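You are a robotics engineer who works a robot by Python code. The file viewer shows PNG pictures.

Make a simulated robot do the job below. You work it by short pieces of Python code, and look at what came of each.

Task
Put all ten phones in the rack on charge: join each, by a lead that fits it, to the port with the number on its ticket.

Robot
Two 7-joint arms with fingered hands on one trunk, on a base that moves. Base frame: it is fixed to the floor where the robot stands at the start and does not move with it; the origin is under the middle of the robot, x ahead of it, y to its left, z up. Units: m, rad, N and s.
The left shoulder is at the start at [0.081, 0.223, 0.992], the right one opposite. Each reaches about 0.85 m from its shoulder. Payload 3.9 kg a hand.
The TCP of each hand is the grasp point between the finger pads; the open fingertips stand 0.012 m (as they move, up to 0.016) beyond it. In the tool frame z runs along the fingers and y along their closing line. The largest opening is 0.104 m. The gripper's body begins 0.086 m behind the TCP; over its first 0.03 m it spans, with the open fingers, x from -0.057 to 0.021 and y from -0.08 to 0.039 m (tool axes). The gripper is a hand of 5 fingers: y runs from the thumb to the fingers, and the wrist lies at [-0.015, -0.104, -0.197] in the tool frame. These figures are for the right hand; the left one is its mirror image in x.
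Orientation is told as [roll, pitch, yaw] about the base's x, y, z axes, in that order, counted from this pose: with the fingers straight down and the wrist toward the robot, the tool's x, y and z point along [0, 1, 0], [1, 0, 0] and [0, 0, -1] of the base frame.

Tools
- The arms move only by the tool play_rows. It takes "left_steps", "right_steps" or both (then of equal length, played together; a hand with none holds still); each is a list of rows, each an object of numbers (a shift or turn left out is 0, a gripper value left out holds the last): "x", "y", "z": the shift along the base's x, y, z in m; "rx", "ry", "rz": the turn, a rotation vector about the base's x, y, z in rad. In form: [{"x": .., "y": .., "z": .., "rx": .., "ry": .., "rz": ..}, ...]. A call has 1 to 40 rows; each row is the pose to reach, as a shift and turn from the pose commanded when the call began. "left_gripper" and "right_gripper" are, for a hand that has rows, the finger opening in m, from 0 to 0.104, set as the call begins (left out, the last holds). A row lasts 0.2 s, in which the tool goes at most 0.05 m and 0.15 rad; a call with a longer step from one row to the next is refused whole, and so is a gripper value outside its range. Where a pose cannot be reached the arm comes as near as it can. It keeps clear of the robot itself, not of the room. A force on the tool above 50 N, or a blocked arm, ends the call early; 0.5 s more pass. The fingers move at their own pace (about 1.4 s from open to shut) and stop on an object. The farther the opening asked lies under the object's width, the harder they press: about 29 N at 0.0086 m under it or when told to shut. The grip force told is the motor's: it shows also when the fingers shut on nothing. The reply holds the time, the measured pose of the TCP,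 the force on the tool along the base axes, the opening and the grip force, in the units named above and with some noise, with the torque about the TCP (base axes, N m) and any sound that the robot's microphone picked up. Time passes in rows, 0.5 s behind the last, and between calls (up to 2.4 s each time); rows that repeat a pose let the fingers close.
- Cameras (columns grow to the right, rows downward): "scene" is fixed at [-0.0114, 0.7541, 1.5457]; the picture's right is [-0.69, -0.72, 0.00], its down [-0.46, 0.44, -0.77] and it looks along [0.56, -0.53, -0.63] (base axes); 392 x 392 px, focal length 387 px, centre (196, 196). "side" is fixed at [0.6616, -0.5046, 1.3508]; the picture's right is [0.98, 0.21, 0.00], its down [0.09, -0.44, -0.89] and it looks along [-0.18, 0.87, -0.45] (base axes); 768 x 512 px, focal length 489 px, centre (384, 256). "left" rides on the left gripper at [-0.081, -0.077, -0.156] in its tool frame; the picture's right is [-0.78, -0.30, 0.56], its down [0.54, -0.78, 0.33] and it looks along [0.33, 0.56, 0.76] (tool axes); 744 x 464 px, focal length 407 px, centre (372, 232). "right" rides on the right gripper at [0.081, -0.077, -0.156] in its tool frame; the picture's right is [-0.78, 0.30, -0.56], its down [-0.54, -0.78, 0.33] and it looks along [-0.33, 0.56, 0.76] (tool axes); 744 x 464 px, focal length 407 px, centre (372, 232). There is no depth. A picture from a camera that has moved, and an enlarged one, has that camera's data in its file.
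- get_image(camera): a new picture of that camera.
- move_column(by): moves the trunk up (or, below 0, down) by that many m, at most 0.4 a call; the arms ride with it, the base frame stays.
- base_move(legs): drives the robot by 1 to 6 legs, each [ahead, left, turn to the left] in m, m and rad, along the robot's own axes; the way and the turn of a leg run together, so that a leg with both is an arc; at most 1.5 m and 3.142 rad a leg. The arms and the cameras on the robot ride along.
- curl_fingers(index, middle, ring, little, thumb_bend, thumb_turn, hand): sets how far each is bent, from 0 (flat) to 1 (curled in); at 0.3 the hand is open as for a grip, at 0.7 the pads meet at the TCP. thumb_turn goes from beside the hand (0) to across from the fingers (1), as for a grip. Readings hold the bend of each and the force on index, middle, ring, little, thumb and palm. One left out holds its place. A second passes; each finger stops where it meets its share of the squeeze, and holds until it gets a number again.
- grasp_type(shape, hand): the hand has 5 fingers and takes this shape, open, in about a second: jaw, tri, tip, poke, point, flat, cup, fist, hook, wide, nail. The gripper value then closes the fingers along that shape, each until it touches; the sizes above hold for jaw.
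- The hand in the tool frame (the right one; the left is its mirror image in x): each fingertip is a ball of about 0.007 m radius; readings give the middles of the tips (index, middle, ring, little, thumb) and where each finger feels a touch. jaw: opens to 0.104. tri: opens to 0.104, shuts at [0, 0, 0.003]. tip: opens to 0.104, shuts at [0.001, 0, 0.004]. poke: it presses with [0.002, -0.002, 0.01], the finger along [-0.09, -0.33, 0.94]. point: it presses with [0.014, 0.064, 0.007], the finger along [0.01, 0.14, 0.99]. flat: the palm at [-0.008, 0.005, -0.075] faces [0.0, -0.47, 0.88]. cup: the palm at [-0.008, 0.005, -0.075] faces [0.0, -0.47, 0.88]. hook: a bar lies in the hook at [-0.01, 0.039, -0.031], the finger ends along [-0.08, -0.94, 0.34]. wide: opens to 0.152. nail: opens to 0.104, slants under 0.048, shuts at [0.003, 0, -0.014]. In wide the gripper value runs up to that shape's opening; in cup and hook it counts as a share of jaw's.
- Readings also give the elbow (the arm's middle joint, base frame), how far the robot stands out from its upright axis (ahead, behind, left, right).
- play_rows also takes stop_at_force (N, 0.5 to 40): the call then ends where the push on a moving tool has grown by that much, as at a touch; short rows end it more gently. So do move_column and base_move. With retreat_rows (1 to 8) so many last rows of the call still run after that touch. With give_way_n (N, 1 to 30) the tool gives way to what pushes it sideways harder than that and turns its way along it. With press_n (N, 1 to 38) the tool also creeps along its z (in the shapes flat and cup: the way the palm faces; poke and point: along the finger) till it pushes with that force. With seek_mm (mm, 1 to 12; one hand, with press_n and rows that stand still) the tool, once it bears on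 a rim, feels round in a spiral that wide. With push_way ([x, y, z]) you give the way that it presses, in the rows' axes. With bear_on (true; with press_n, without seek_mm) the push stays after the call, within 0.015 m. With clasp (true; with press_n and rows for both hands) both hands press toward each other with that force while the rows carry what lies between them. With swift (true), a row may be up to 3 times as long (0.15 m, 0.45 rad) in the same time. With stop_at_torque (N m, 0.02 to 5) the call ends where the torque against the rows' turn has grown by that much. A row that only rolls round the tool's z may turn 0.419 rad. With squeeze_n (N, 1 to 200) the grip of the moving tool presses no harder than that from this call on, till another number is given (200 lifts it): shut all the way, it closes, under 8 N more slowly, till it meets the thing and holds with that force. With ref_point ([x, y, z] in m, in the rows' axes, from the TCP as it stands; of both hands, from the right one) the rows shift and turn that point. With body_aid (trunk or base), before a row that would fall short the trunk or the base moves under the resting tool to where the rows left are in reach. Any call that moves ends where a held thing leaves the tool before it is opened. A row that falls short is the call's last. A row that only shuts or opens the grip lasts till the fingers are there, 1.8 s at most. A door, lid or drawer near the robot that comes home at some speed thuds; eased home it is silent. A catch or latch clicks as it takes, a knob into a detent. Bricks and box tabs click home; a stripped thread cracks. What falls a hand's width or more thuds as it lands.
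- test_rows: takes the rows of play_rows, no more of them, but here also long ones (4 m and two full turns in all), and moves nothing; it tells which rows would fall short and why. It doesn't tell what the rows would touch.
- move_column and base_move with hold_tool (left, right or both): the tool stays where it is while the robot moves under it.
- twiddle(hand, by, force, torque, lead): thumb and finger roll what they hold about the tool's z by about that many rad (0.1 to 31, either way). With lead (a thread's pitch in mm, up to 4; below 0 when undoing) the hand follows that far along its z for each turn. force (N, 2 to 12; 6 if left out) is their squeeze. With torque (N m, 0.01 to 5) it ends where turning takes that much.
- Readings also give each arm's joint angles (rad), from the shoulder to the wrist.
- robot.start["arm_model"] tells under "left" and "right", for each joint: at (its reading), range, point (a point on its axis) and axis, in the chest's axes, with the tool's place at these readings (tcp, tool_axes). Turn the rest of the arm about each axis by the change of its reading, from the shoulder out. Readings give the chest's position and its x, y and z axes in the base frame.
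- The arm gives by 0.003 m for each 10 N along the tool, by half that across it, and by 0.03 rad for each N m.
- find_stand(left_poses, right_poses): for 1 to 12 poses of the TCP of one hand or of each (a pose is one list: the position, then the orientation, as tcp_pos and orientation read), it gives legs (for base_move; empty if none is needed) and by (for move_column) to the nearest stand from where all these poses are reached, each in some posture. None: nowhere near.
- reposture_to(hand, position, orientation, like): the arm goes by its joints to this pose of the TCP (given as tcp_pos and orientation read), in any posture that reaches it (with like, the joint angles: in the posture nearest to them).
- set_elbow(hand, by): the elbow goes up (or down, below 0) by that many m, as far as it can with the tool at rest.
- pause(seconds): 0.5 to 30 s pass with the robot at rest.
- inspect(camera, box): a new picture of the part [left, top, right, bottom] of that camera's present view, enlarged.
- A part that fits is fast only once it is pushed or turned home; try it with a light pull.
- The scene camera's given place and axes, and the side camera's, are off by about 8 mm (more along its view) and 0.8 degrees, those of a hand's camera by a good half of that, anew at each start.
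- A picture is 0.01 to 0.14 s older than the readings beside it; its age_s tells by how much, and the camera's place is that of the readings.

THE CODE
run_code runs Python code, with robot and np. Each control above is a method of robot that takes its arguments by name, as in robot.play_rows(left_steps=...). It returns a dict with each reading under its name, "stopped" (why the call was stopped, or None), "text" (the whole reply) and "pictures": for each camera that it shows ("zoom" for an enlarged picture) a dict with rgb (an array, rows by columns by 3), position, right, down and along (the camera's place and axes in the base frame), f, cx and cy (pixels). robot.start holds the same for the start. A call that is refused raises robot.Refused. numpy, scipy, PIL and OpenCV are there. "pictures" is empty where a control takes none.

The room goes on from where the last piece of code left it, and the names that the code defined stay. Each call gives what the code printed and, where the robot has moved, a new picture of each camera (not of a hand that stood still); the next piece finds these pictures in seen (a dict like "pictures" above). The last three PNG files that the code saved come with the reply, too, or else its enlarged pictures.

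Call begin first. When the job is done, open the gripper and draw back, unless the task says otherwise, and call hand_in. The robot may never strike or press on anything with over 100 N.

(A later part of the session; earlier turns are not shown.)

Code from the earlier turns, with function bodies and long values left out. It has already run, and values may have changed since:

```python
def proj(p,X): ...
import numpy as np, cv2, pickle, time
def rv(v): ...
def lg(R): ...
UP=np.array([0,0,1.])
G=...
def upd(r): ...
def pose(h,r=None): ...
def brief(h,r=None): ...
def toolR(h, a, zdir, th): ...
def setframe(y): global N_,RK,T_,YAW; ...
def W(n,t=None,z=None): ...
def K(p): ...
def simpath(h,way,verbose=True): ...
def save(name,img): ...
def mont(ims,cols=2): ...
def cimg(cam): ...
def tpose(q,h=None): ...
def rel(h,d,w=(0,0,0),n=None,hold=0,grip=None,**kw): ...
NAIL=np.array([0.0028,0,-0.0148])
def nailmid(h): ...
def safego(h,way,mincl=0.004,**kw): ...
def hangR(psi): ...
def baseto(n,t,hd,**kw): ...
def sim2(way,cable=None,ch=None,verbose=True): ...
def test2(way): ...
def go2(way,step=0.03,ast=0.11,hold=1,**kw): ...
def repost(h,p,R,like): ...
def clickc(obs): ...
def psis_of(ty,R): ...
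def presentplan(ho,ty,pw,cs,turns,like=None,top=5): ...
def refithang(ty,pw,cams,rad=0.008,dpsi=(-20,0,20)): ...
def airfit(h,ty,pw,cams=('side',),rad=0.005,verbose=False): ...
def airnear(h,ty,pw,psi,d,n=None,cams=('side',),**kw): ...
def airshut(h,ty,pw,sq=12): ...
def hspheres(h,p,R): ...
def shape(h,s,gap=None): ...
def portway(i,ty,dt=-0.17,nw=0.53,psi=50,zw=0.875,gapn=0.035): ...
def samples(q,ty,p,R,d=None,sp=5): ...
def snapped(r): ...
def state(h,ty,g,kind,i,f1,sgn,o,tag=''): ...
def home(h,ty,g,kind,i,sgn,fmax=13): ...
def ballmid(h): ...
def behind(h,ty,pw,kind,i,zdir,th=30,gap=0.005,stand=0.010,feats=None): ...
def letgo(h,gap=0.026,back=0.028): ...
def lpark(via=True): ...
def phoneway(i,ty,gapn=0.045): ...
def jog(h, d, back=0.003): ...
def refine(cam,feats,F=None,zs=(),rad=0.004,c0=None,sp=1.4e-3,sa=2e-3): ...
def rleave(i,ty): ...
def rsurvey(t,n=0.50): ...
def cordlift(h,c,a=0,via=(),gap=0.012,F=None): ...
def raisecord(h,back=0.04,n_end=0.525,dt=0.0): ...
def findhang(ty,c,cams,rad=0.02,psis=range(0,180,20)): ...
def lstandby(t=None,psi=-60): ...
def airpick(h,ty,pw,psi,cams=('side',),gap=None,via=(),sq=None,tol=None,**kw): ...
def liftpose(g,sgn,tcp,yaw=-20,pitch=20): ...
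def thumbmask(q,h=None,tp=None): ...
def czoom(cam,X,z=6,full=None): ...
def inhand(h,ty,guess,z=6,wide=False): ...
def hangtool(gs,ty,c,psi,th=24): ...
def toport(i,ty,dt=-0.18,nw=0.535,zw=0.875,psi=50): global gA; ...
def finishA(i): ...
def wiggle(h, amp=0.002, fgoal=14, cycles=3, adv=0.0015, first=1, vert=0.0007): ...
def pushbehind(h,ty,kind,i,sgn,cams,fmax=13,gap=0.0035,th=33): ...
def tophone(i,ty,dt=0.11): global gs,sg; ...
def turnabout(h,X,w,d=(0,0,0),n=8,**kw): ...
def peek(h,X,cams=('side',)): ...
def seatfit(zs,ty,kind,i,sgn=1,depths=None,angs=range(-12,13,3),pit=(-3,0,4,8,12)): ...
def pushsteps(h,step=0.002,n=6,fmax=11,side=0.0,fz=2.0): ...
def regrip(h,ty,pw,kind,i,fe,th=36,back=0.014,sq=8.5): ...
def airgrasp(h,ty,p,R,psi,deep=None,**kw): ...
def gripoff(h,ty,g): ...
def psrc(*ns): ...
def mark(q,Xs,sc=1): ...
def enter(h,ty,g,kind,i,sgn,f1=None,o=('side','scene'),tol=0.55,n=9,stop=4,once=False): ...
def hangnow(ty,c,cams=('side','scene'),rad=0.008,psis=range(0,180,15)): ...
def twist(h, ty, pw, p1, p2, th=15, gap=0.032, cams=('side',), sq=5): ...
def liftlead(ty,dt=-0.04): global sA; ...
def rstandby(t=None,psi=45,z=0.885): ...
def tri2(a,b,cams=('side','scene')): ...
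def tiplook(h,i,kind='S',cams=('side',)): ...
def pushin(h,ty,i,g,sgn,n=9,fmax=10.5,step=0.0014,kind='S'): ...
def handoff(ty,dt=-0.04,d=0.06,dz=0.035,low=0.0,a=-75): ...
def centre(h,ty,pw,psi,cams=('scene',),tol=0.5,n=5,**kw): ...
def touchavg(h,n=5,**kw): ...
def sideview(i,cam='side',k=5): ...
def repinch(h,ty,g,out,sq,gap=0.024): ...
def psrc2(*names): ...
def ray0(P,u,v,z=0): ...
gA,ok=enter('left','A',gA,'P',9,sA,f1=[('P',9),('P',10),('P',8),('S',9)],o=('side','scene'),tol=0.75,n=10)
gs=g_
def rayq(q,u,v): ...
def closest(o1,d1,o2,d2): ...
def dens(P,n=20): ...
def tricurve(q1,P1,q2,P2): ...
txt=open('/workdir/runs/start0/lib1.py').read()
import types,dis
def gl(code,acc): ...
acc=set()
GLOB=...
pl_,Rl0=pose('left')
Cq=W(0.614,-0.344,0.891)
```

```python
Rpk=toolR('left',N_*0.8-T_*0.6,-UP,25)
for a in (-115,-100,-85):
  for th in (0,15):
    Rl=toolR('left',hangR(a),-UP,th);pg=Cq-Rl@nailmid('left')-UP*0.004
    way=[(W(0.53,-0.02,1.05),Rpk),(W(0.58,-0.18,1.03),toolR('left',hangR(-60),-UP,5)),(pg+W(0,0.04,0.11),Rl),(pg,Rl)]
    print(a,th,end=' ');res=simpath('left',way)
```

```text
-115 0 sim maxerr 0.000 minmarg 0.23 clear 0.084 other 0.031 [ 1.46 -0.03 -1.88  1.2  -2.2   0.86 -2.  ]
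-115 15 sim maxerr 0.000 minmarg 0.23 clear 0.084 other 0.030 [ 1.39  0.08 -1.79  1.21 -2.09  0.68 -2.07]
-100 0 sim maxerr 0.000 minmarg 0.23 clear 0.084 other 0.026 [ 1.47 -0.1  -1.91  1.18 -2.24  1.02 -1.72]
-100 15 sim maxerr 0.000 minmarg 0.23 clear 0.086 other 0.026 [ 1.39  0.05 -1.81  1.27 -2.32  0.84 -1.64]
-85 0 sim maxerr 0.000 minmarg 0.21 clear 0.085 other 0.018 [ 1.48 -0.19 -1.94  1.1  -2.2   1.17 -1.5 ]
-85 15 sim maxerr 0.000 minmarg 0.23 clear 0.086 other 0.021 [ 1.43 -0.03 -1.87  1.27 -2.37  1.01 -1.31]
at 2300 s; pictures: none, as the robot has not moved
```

```python
Rl=toolR('left',hangR(-110),-UP,15);TIPC=np.array([-0.001,0,0.0030]);pg=Cq-Rl@TIPC
way=[(W(0.53,-0.02,1.05),Rpk),(W(0.58,-0.18,1.03),toolR('left',hangR(-60),-UP,5)),(pg+W(0,0.04,0.11),Rl),(pg-Rl[:,2]*0.03,Rl)]
r=safego('left',way,hold=2,grip=0.026);print(brief('left'));print(brief('right'))
ql=czoom('left',Cq,z=3);qa=czoom('side',Cq+UP*0.01,z=5)
def mark(q,pts,s=1.5,col=(255,0,255)):
    im=cv2.resize(q['rgb'],None,fx=s,fy=s,interpolation=cv2.INTER_CUBIC).copy()
    for u,v in proj(q,np.array(pts)):cv2.drawMarker(im,(int(u*s),int(v*s)),col,cv2.MARKER_CROSS,14,1)
    return im
pt,Rt=tpose(cimg('left'))
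save('a.png',mark(ql,[Cq,pt+Rt@TIPC]));save('b.png',mark(qa,[Cq,pt+Rt@TIPC]))
```

```text
left p=[ 0.7001 -0.0608  0.9217] o=[-0.263  0.003  0.057] F=[-0.03, -0.09, -0.2] gap=0.0237 grip=0.1 ff=[0.0, 0.0, 0.1, 0.0, 0.1, 0.0] q=[1.559, 0.117, -1.874, 1.339, -2.044, 0.717, -1.883] stop=None
right p=[ 0.6753 -0.1227  0.8828] o=[-1.046 -0.003  3.02 ] F=[0.25, -0.01, 0.37] gap=0.0003 grip=7.3 ff=[9.8, 0.1, 0.1, 0.0, 9.7, 0.0] q=[1.004, 0.794, -1.281, 1.164, -0.677, 1.312, 0.134] stop=None
at 2311 s; pictures: scene, left, side, a.png, b.png
```

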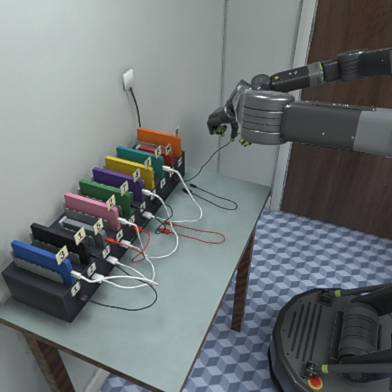

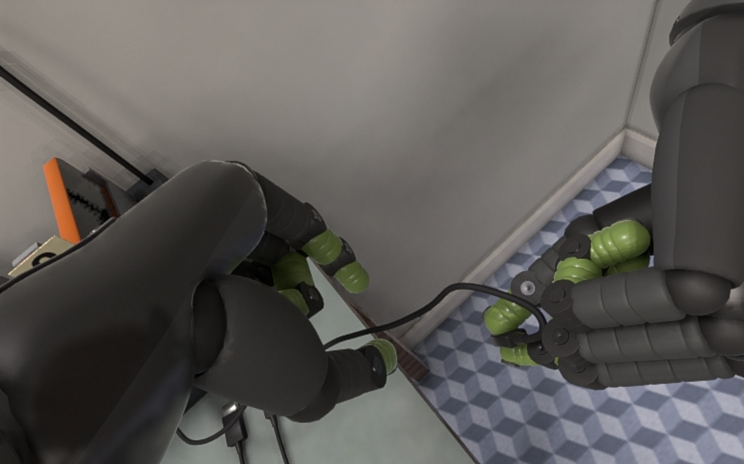

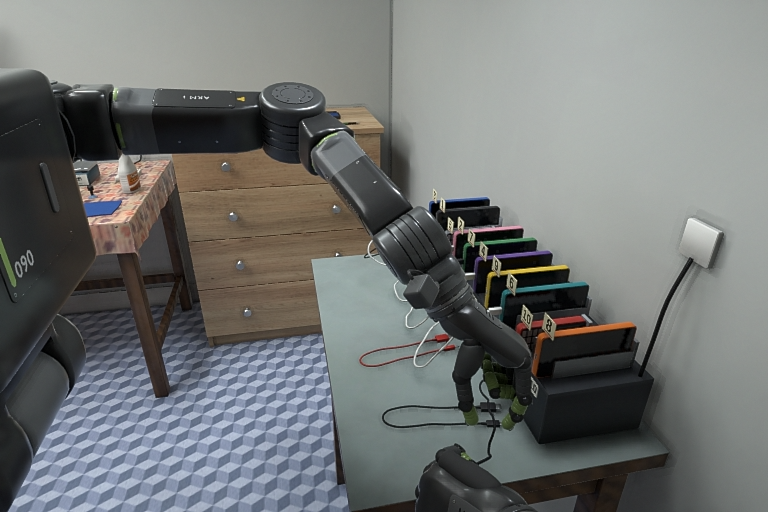

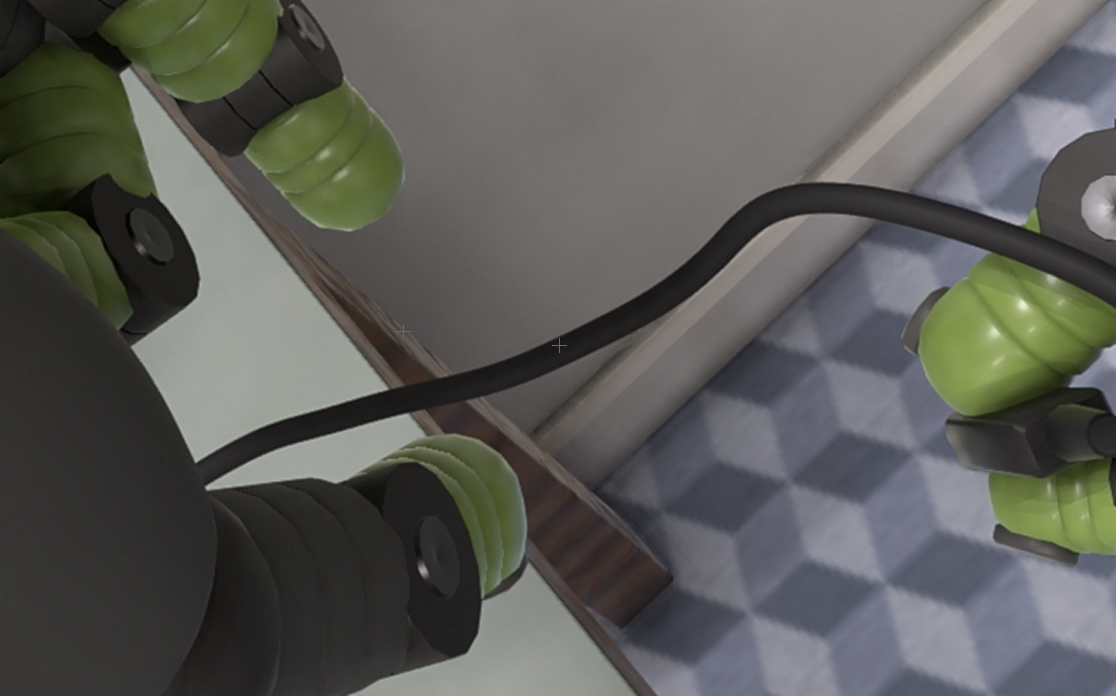

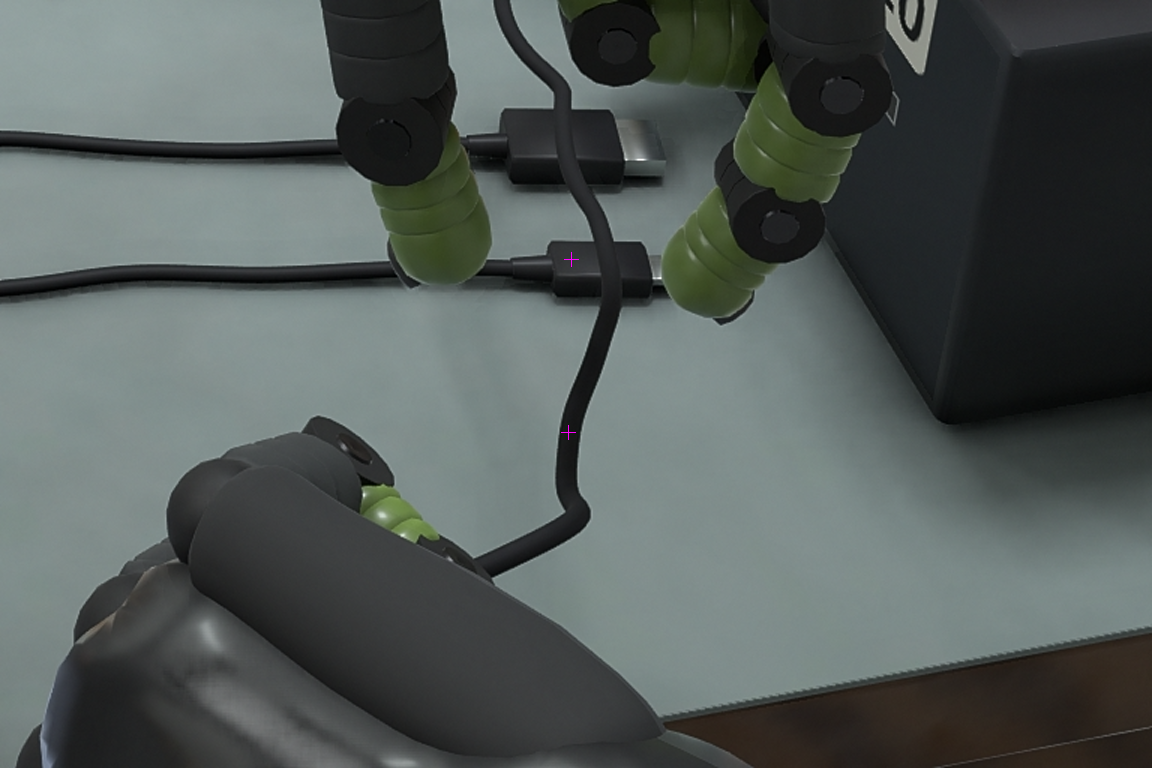

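```python
pt,Rt=tpose(cimg('left'));rel('left',pg-pt,lg(Rl@Rt.T),n=6,hold=2)
pt,Rt=tpose(cimg('left'));print(np.round(K(pg-pt)*1000,1));rel('left',(pg-pt)*0.8,n=2,hold=1,grip=0.012)
ql=czoom('left',Cq,z=5);qa=czoom('side',Cq,z=6);pt,Rt=tpose(cimg('left'));im1=[mark(ql,[Cq,pt+Rt@TIPC],1),mark(qa,[Cq,pt+Rt@TIPC],1)]
r=rel('left',[0,0,0],n=1,hold=8,grip=0.0,squeeze_n=4);print(brief('left'),r['left_touch'],r['left_fingertips'][::4])
ql=czoom('left',Cq,z=5);qa=czoom('side',Cq,z=6);im1+=[mark(ql,[Cq],1),mark(qa,[Cq],1)]
save('a.png',mont([cv2.resize(i_,(744,480)) for i_ in im1],2))
```

```text
[-0.9  1.1 -1.9]
Traceback (most recent call last):
  File "code327", line 4, in <module>
    r=rel('left',[0,0,0],n=1,hold=8,grip=0.0,squeeze_n=4);print(brief('left'),r['left_touch'],r['left_fingertips'][::4])
                                                                              ~^^^^^^^^^^^^^^
KeyError: 'left_touch'
at 2316 s; pictures: scene, left, side, 4904_zoom.png, 4906_zoom.png
```

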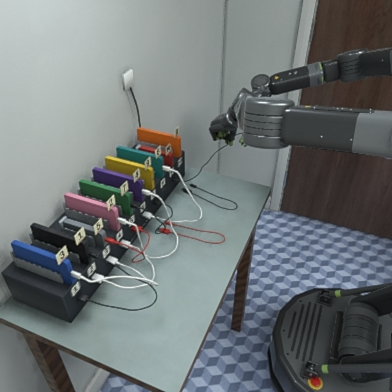

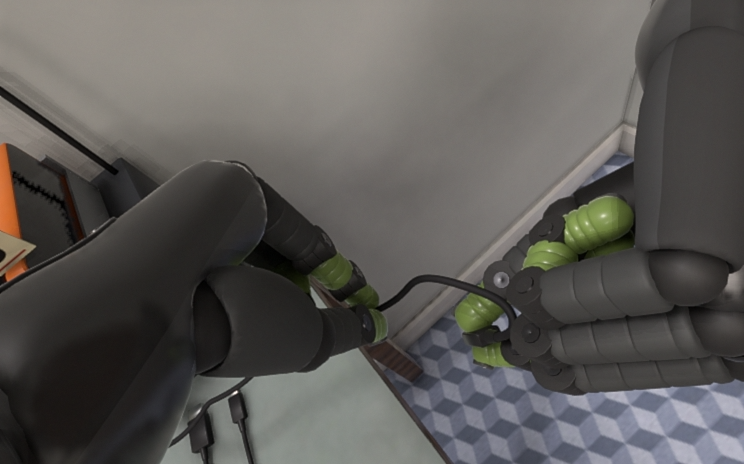

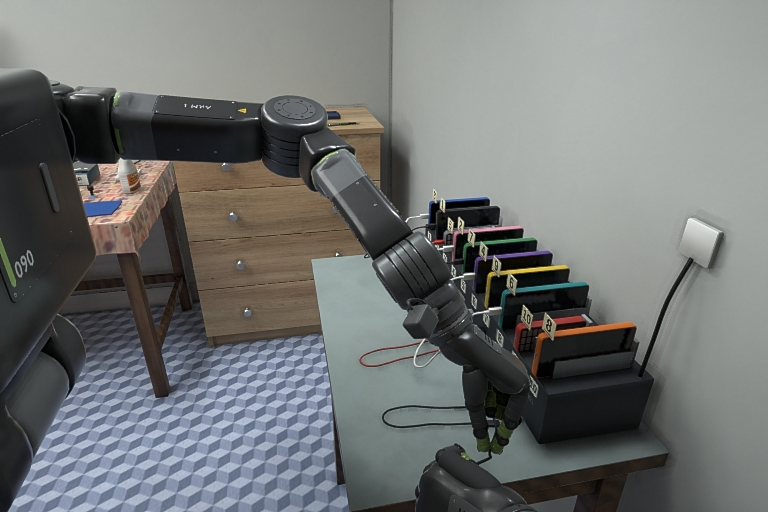

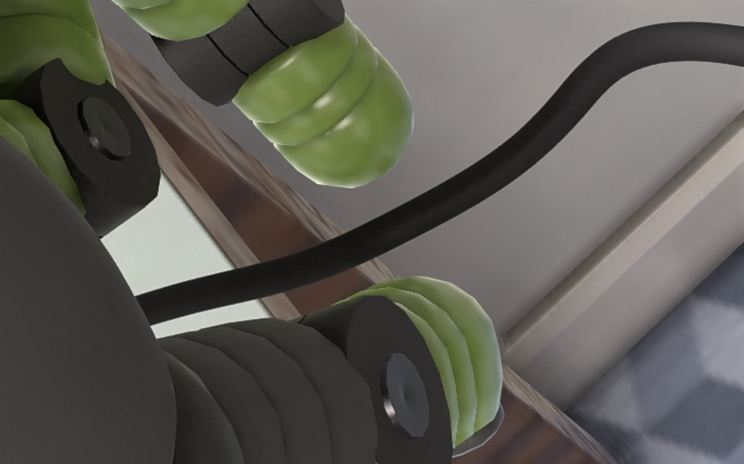

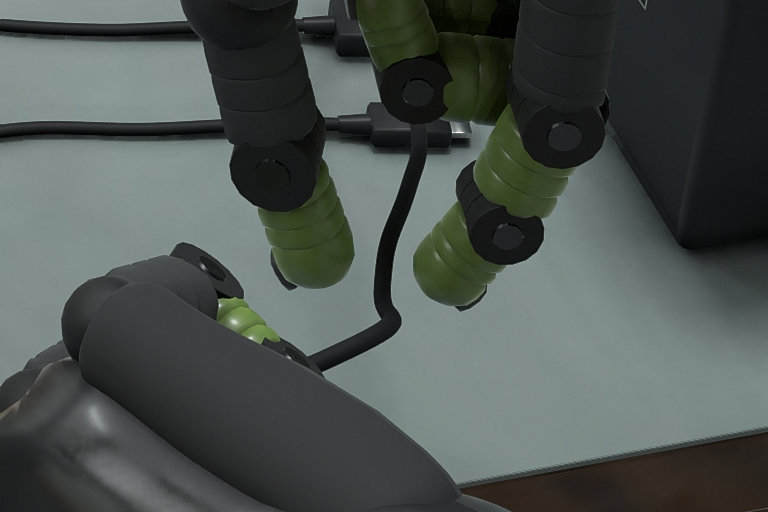

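```python
print(brief('left'),G.r.get('left_touch'),G.r['left_fingertips'][::4])
ql=czoom('left',Cq,z=6);qa=czoom('side',Cq,z=6);qb=czoom('scene',Cq,z=6)
save('a.png',mont([cv2.resize(mark(ql,[Cq],1),(744,480)),cv2.resize(mark(qa,[Cq],2)[272:752,396:1140],(744,480))],2))
```

```text
left p=[ 0.7    -0.0724  0.8958] o=[-0.263  0.003  0.057] F=[-0.04, -0.11, 0.1] gap=0.0001 grip=3.9 ff=[0.0, 0.1, 0.1, 0.0, 0.0, 0.1] q=[1.506, 0.075, -1.892, 1.288, -2.096, 0.693, -1.855] stop=None None [[-0.0011, 0.0075, 0.0049], [-0.0002, -0.0063, 0.0038]]
at 2316 s; pictures: a.png
```

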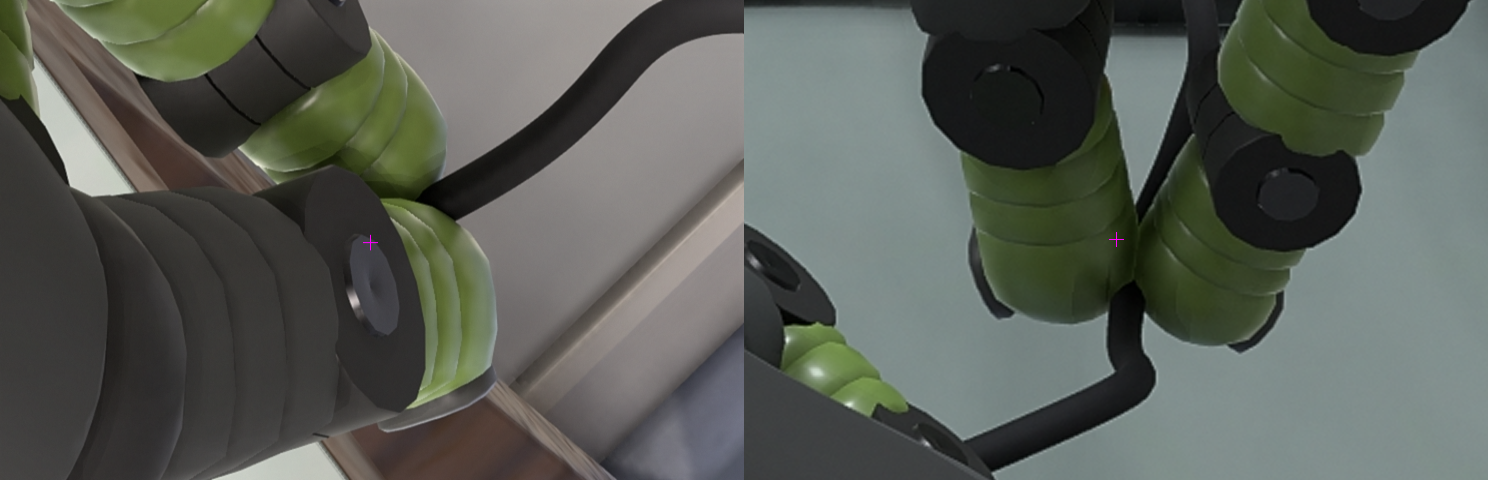

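```python
rel('left',[0,0,0],n=1,hold=3,grip=0.024);rel('left',-Rl[:,2]*0.02,n=3,hold=0)
shape('left','nail');rel('left',[0,0,0],n=1,hold=6,grip=0.018)
Rl=toolR('left',hangR(-110),-UP,8);pg=Cq-Rl@nailmid('left')+Rl[:,2]*0.009
print(np.round(simpath('left',[(pg,Rl)]).min(0),3))
pt,Rt=tpose(cimg('left'));rel('left',pg-pt,lg(Rl@Rt.T),n=8,hold=2,stop_at_force=3)
pt,Rt=tpose(cimg('left'));print(np.round(K(pg-pt)*1000,1));rel('left',(pg-pt)*0.8,n=2,hold=1)
ql=czoom('left',Cq,z=4);qa=czoom('side',Cq,z=6);pt,Rt=tpose(cimg('left'));im1=[mark(ql,[Cq,pt+Rt@nailmid('left')],1),mark(qa,[Cq,pt+Rt@nailmid('left')],1)]
save('a.png',mont([cv2.resize(i_,(744,480)) for i_ in im1],2));print(brief('left'))
```

```text
sim maxerr 0.000 minmarg 0.42 clear 0.091 other 0.025 [ 1.41  0.02 -1.85  1.22 -2.23  0.8  -1.89]
[0.    0.419 0.091 0.025]
[ 0.6 -0.5 -0.5]
left p=[ 0.7004 -0.0744  0.8699] o=[-0.14   0.     0.054] F=[-0.2, 0.0, 0.7] gap=0.0188 grip=0.1 ff=[0.1, 0.0, 0.1, 0.0, 0.0, 0.0] q=[1.489, -0.007, -1.958, 1.225, -2.159, 0.745, -1.826] stop=None
at 2326 s; pictures: scene, left, side, a.png
```

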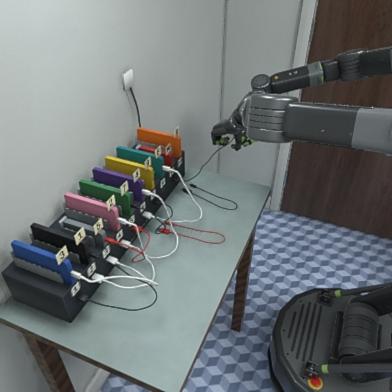

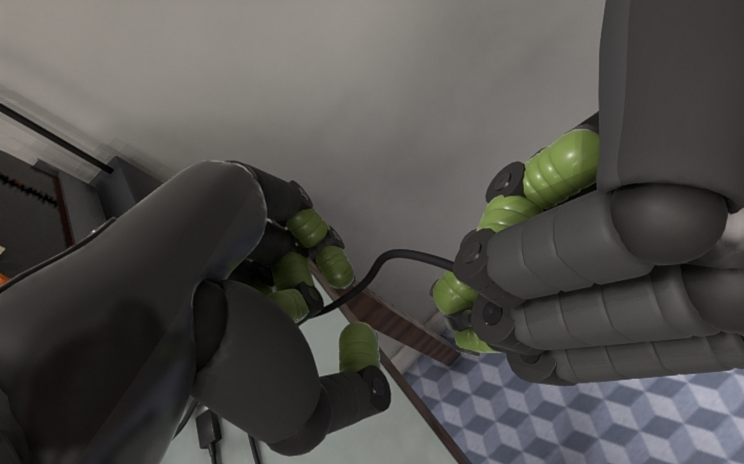

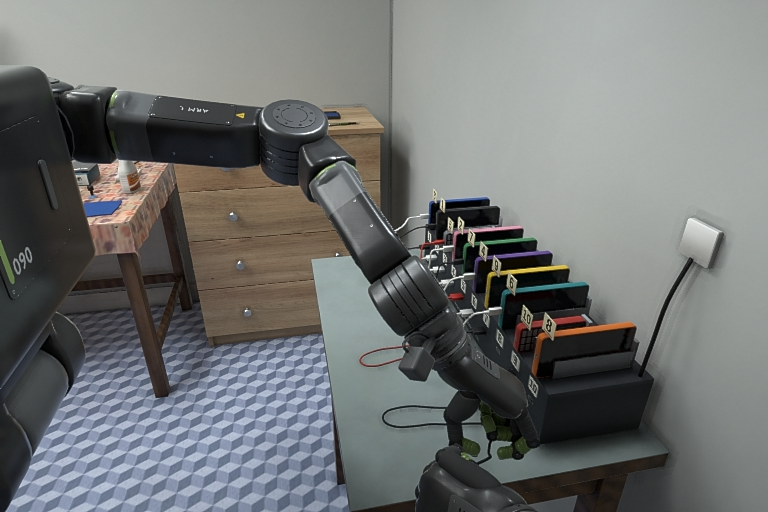

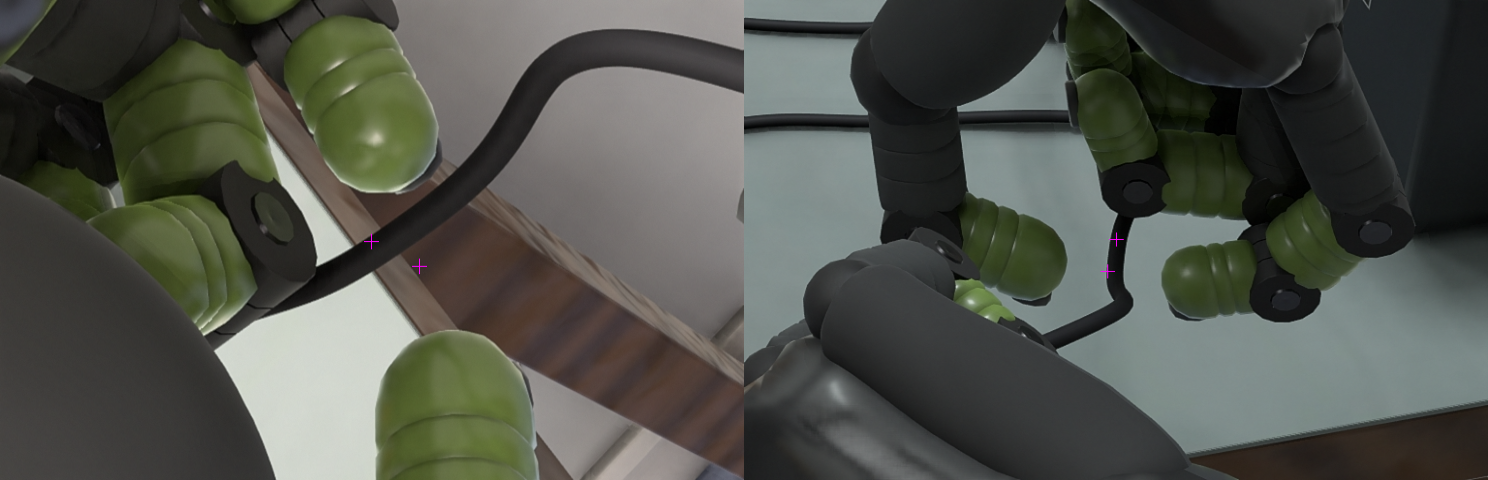

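```python
r=rel('left',[0,0,0],n=1,hold=8,grip=0.0,squeeze_n=5);print(brief('left'),r.get('left_touch'),r['left_fingertips'][::4])
r=rel('left',W(0,0.004,0.014),n=3,hold=1,stop_at_force=3);print(brief('left'));print(brief('right'))
ql=czoom('left',Cq+UP*0.01,z=4);qa=czoom('side',Cq+UP*0.01,z=6)
save('a.png',mont([cv2.resize(q_['rgb'],(744,480)) for q_ in (ql,qa)],2))
```

```text
left p=[ 0.7004 -0.0743  0.8699] o=[-0.14   0.     0.054] F=[0.06, 0.06, 0.06] gap=0.0 grip=5.1 ff=[0.0, 0.0, 0.1, 0.1, 0.1, 0.1] q=[1.489, -0.007, -1.958, 1.225, -2.159, 0.745, -1.826] stop=None None [[-0.0062, 0.0025, -0.0132], [-0.0022, -0.0043, -0.0135]]
left p=[ 0.7002 -0.071   0.8842] o=[-0.14   0.     0.054] F=[0.1, 0.7, 0.4] gap=0.0 grip=4.9 ff=[0.0, 0.0, 0.1, 0.1, 0.0, 0.0] q=[1.518, 0.01, -1.946, 1.258, -2.14, 0.763, -1.833] stop=None
right p=[ 0.6751 -0.1226  0.8829] o=[-1.046 -0.003  3.022] F=[0.1, -0.1, 0.3] gap=0.0003 grip=7.0 ff=[9.8, 0.1, 0.0, 0.1, 9.7, 0.0] q=[0.998, 0.789, -1.283, 1.154, -0.679, 1.312, 0.127] stop=None
at 2330 s; pictures: scene, left, side, a.png
```

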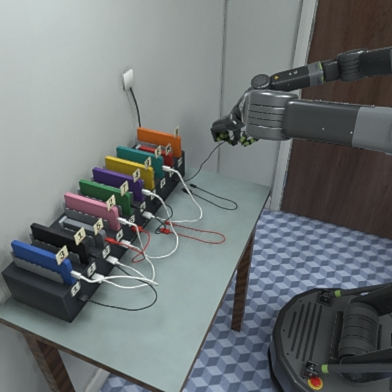

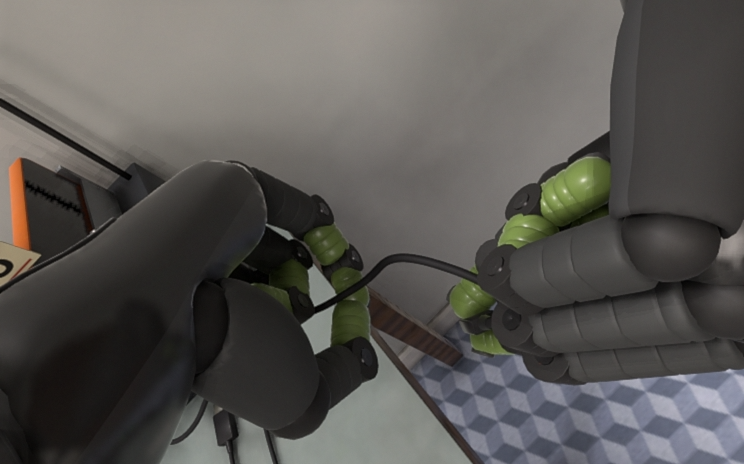

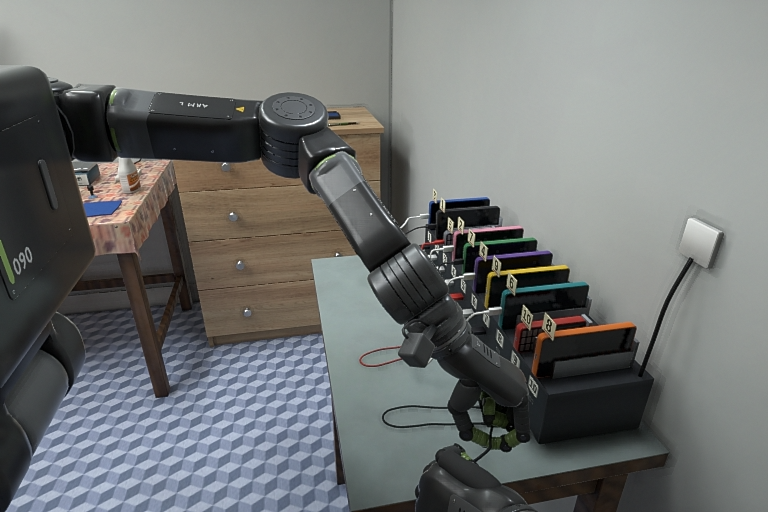

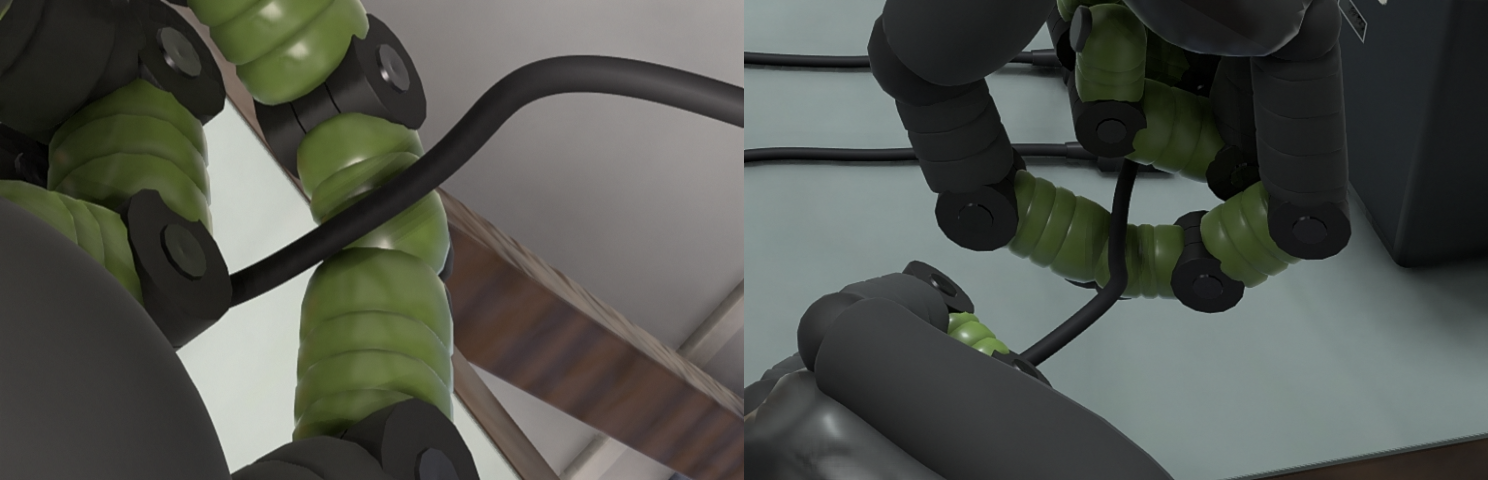

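```python
pl_,Rl_=pose('left');pr_,Rr_=pose('right');print(K(pl_),K(pr_))
way=[((pl_+W(-0.008,0.06,0.035),Rl_),(pr_+W(0.0,0.06,0.0),Rr_)),((W(0.595,-0.235,0.955),Rl_),(W(0.572,-0.272,0.868),Rr_))]
o=sim2(way,(gA,gs,'A','M'));print(test2(way)[:60])
if o['pair']>0.012 and o['cR']>0.02:
    r=go2(way,step=0.008,hold=2,stop_at_force=4);print(brief('left'));print(brief('right'))
```

```text
[ 0.6154 -0.3414  0.8842] [ 0.572  -0.3789  0.8829]
{'eL': 0.0, 'mL': 0.536, 'cL': 0.081, 'eR': 0.0, 'mR': 0.747, 'cR': 0.079, 'pair': 0.042, 'cab': 0.093, 'cab_end': 0.093, 'pair_end': 0.055} [ 1.56  0.4  -1.75  1.67 -2.15  0.93 -1.95] [ 0.94  0.61 -1.22  1.21 -0.83  1.14  0.28]
every row is in reach
left fingertips at the last pose, as n
  ! ["stopped in row 17 (right hand): the force on the tool changed by as much as was asked; the commanded pose now lies on the row's line, as far along as the tool got"]
STOP stopped in row 17 (right hand): the force on the tool changed by as much as was asked; the commanded pose now lies on the row's line, as far along as the tool got
left p=[0.6444 0.0126 0.9479] o=[-0.14   0.     0.054] F=[0.0, 0.2, -0.1] gap=0.0 grip=4.8 ff=[0.0, 0.0, 0.0, 0.1, 0.0, 0.0] q=[1.679, 0.335, -1.932, 1.639, -2.107, 0.813, -1.84] stop=stopped in row 17 (right hand): the force on the tool changed by as much as was asked; the commanded pose now lies on the row's line, as far along as the tool got
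right p=[ 0.6372 -0.0325  0.8714] o=[-1.046 -0.003  3.02 ] F=[-0.6, 0.0, 0.1] gap=0.0003 grip=7.6 ff=[0.1, 0.0, 0.0, 0.1, 0.0, 0.0] q=[0.991, 0.642, -1.311, 1.218, -0.744, 1.126, 0.23] stop=stopped in row 17 (right hand): the force on the tool changed by as much as was asked; the commanded pose now lies on the row's line, as far along as the tool got
at 2336 s; pictures: scene, right, left, side
```

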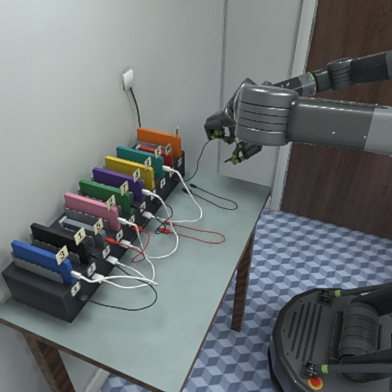

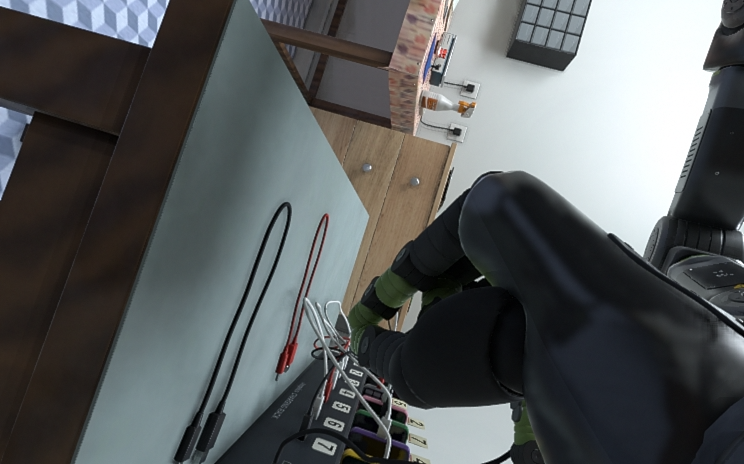

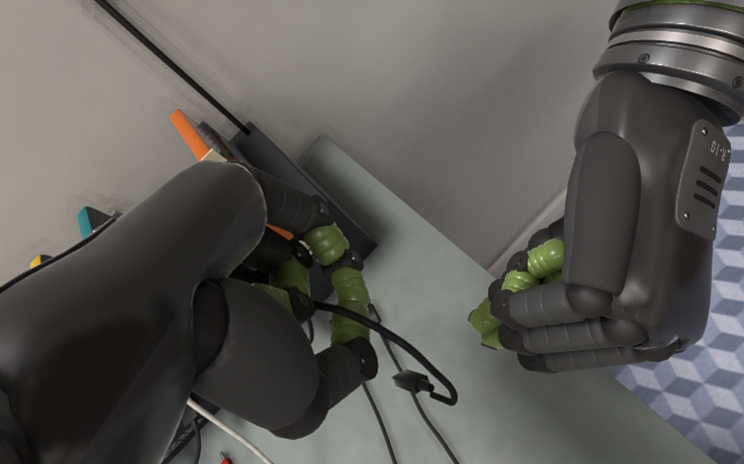

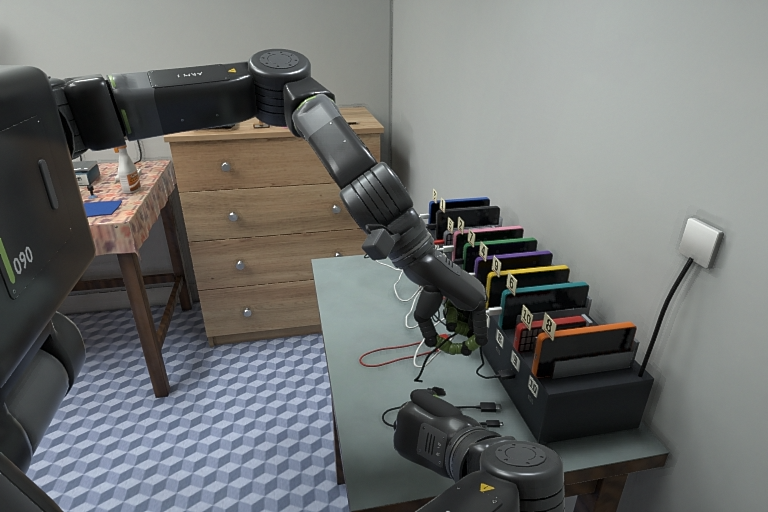

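```python
pr_,Rr_=pose('right')
safego('right',[(pr_+W(-0.06,-0.07,0.01),Rr_)],hold=1,grip=0.028)
upd(robot.pause(seconds=3));print(K(pose('left')[0]))
G.im=[];G.clip=None
pw,inf=findhang('M',W(0.572,-0.258,0.868),['side','scene','left'],rad=0.02);print(np.round(psis_of('M',pw[1])[0]))
```

```text
[ 0.5972 -0.2429  0.9478]
centre [ 0.5661 -0.2381  0.8828] axis [-0.03 -0.06 -1.  ] psi 151 inl 0.78 score 6.8 [[0.6, -0.1], [-0.0, -0.0], [6.0, 9.1]] from guess [-0.006  0.02   0.015]
-29.0
at 2344 s; pictures: scene, right, side, a.png
```

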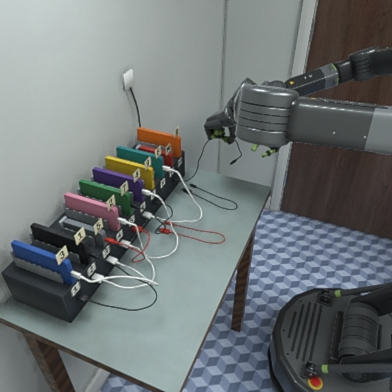

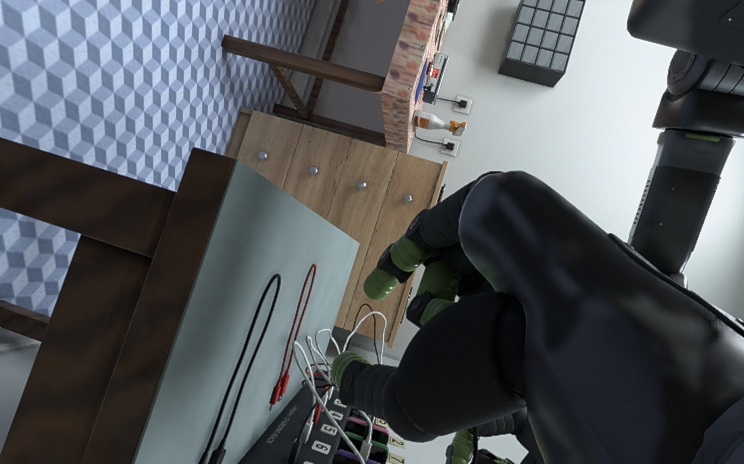

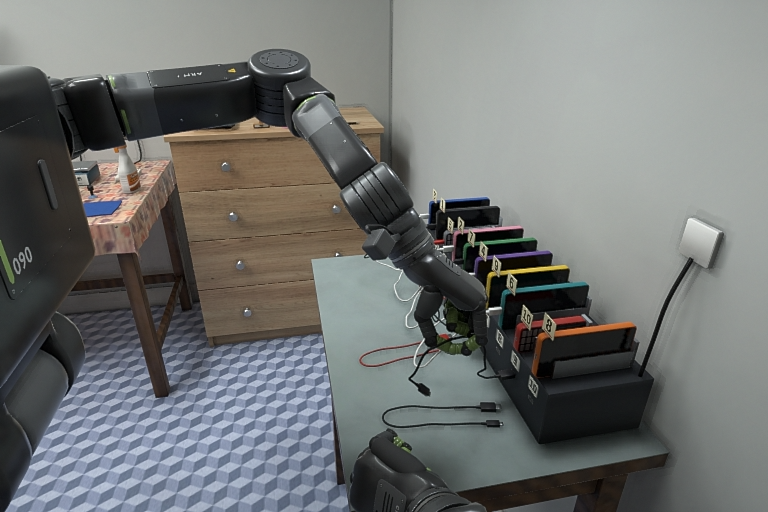

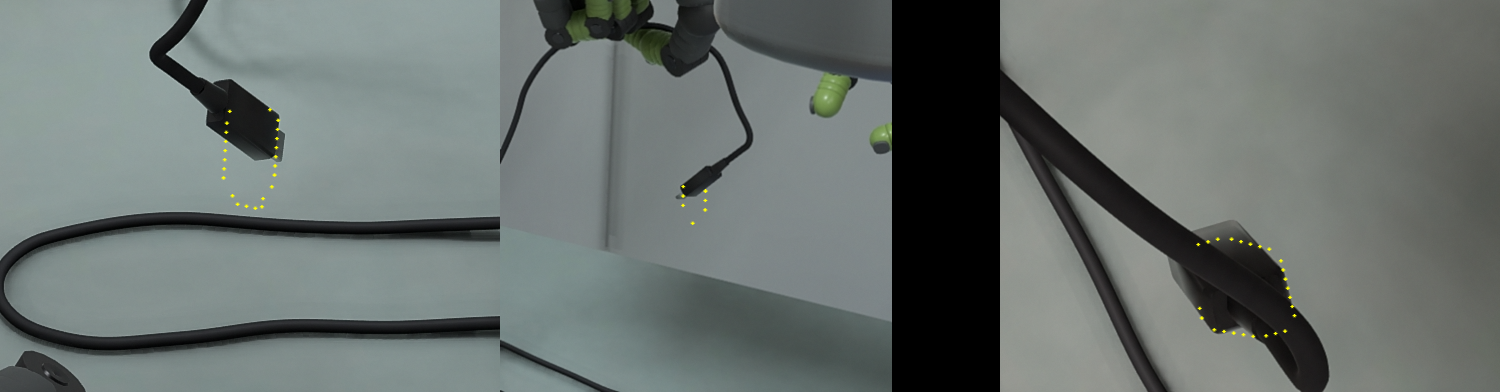

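```python
c_=W(0.568,-0.24,0.892)
qa=czoom('side',c_,z=6);qb=czoom('scene',c_,z=6);ql=czoom('left',c_,z=5)
def cropat(q,X,w,h,s):
    u,v=proj(q,np.array([X]))[0];x0,y0=int(u-w/2),int(v-h/2);x0=max(0,min(q['rgb'].shape[1]-w,x0));y0=max(0,min(q['rgb'].shape[0]-h,y0))
    im=np.clip(255*(q['rgb'][y0:y0+h,x0:x0+w]/255.)**0.65,0,255).astype(np.uint8)
    return cv2.resize(im,None,fx=s,fy=s,interpolation=cv2.INTER_CUBIC),(x0,y0,s)
A1,o1=cropat(qa,c_,250,250,2);A2,o2=cropat(qb,c_,125,125,4);A3,o3=cropat(ql,c_,400,400,1.25)
save('a.png',np.hstack([A1,A2,A3]));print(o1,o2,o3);_=psrc2('fithang','fitplug','coarse')
```

```text
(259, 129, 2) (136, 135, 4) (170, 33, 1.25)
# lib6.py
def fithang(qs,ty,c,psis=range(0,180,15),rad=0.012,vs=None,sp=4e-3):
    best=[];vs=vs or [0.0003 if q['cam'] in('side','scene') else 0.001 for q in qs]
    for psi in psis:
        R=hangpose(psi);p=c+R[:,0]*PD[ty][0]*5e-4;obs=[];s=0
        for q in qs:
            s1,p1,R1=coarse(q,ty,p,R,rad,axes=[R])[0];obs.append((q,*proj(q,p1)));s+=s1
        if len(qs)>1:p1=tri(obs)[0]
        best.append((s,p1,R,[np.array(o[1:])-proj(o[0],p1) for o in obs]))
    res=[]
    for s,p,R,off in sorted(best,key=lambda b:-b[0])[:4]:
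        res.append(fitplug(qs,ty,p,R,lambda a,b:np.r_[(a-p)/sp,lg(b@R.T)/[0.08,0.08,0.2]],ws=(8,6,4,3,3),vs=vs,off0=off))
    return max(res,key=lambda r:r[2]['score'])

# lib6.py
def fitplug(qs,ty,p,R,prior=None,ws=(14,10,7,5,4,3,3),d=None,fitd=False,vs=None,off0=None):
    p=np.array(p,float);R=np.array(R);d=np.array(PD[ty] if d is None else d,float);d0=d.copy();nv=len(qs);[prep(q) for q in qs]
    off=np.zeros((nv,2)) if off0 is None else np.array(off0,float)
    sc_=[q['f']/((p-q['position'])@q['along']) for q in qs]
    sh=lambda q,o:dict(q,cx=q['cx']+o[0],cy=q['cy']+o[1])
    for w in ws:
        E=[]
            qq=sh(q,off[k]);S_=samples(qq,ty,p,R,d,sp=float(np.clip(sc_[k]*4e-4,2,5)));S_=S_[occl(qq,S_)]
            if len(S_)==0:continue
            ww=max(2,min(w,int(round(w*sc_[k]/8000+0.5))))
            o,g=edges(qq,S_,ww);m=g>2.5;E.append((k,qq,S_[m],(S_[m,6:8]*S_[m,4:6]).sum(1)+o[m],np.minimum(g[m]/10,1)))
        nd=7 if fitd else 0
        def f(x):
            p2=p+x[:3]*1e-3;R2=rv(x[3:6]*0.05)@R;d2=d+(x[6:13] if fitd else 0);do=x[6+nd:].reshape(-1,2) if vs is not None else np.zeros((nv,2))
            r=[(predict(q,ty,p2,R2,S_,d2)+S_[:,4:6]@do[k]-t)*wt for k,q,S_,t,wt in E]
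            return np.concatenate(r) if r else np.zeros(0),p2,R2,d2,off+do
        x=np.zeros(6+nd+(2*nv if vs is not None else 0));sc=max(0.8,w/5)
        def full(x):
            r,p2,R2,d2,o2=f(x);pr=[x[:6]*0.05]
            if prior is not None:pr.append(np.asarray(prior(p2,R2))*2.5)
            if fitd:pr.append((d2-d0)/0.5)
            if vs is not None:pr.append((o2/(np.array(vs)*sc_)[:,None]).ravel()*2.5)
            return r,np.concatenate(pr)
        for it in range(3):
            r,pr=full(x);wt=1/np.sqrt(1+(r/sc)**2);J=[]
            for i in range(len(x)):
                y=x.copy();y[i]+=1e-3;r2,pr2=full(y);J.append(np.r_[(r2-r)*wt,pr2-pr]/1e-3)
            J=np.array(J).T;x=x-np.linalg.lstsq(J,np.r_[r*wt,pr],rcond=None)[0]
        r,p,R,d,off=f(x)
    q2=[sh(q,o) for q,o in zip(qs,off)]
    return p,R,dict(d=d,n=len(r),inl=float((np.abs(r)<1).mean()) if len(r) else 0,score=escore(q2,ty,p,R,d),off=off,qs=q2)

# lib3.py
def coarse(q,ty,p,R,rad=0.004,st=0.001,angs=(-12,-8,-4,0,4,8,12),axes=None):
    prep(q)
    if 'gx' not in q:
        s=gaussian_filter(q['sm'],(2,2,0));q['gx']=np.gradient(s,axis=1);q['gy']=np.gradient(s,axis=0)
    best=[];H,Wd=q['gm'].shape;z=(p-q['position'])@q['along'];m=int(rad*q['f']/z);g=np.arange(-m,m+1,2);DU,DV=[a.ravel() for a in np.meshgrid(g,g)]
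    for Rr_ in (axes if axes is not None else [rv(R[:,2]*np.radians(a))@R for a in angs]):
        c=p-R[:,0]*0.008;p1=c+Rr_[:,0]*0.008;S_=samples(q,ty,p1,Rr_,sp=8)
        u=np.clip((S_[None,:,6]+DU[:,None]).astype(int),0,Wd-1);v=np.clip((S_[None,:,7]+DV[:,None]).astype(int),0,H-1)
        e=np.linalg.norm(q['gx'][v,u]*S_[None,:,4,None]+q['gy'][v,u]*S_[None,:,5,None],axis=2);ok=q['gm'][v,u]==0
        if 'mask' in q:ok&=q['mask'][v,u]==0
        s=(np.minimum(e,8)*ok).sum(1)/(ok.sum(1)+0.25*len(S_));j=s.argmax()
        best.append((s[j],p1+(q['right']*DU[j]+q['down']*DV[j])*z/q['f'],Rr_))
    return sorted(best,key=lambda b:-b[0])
at 2347 s; pictures: a.png
```

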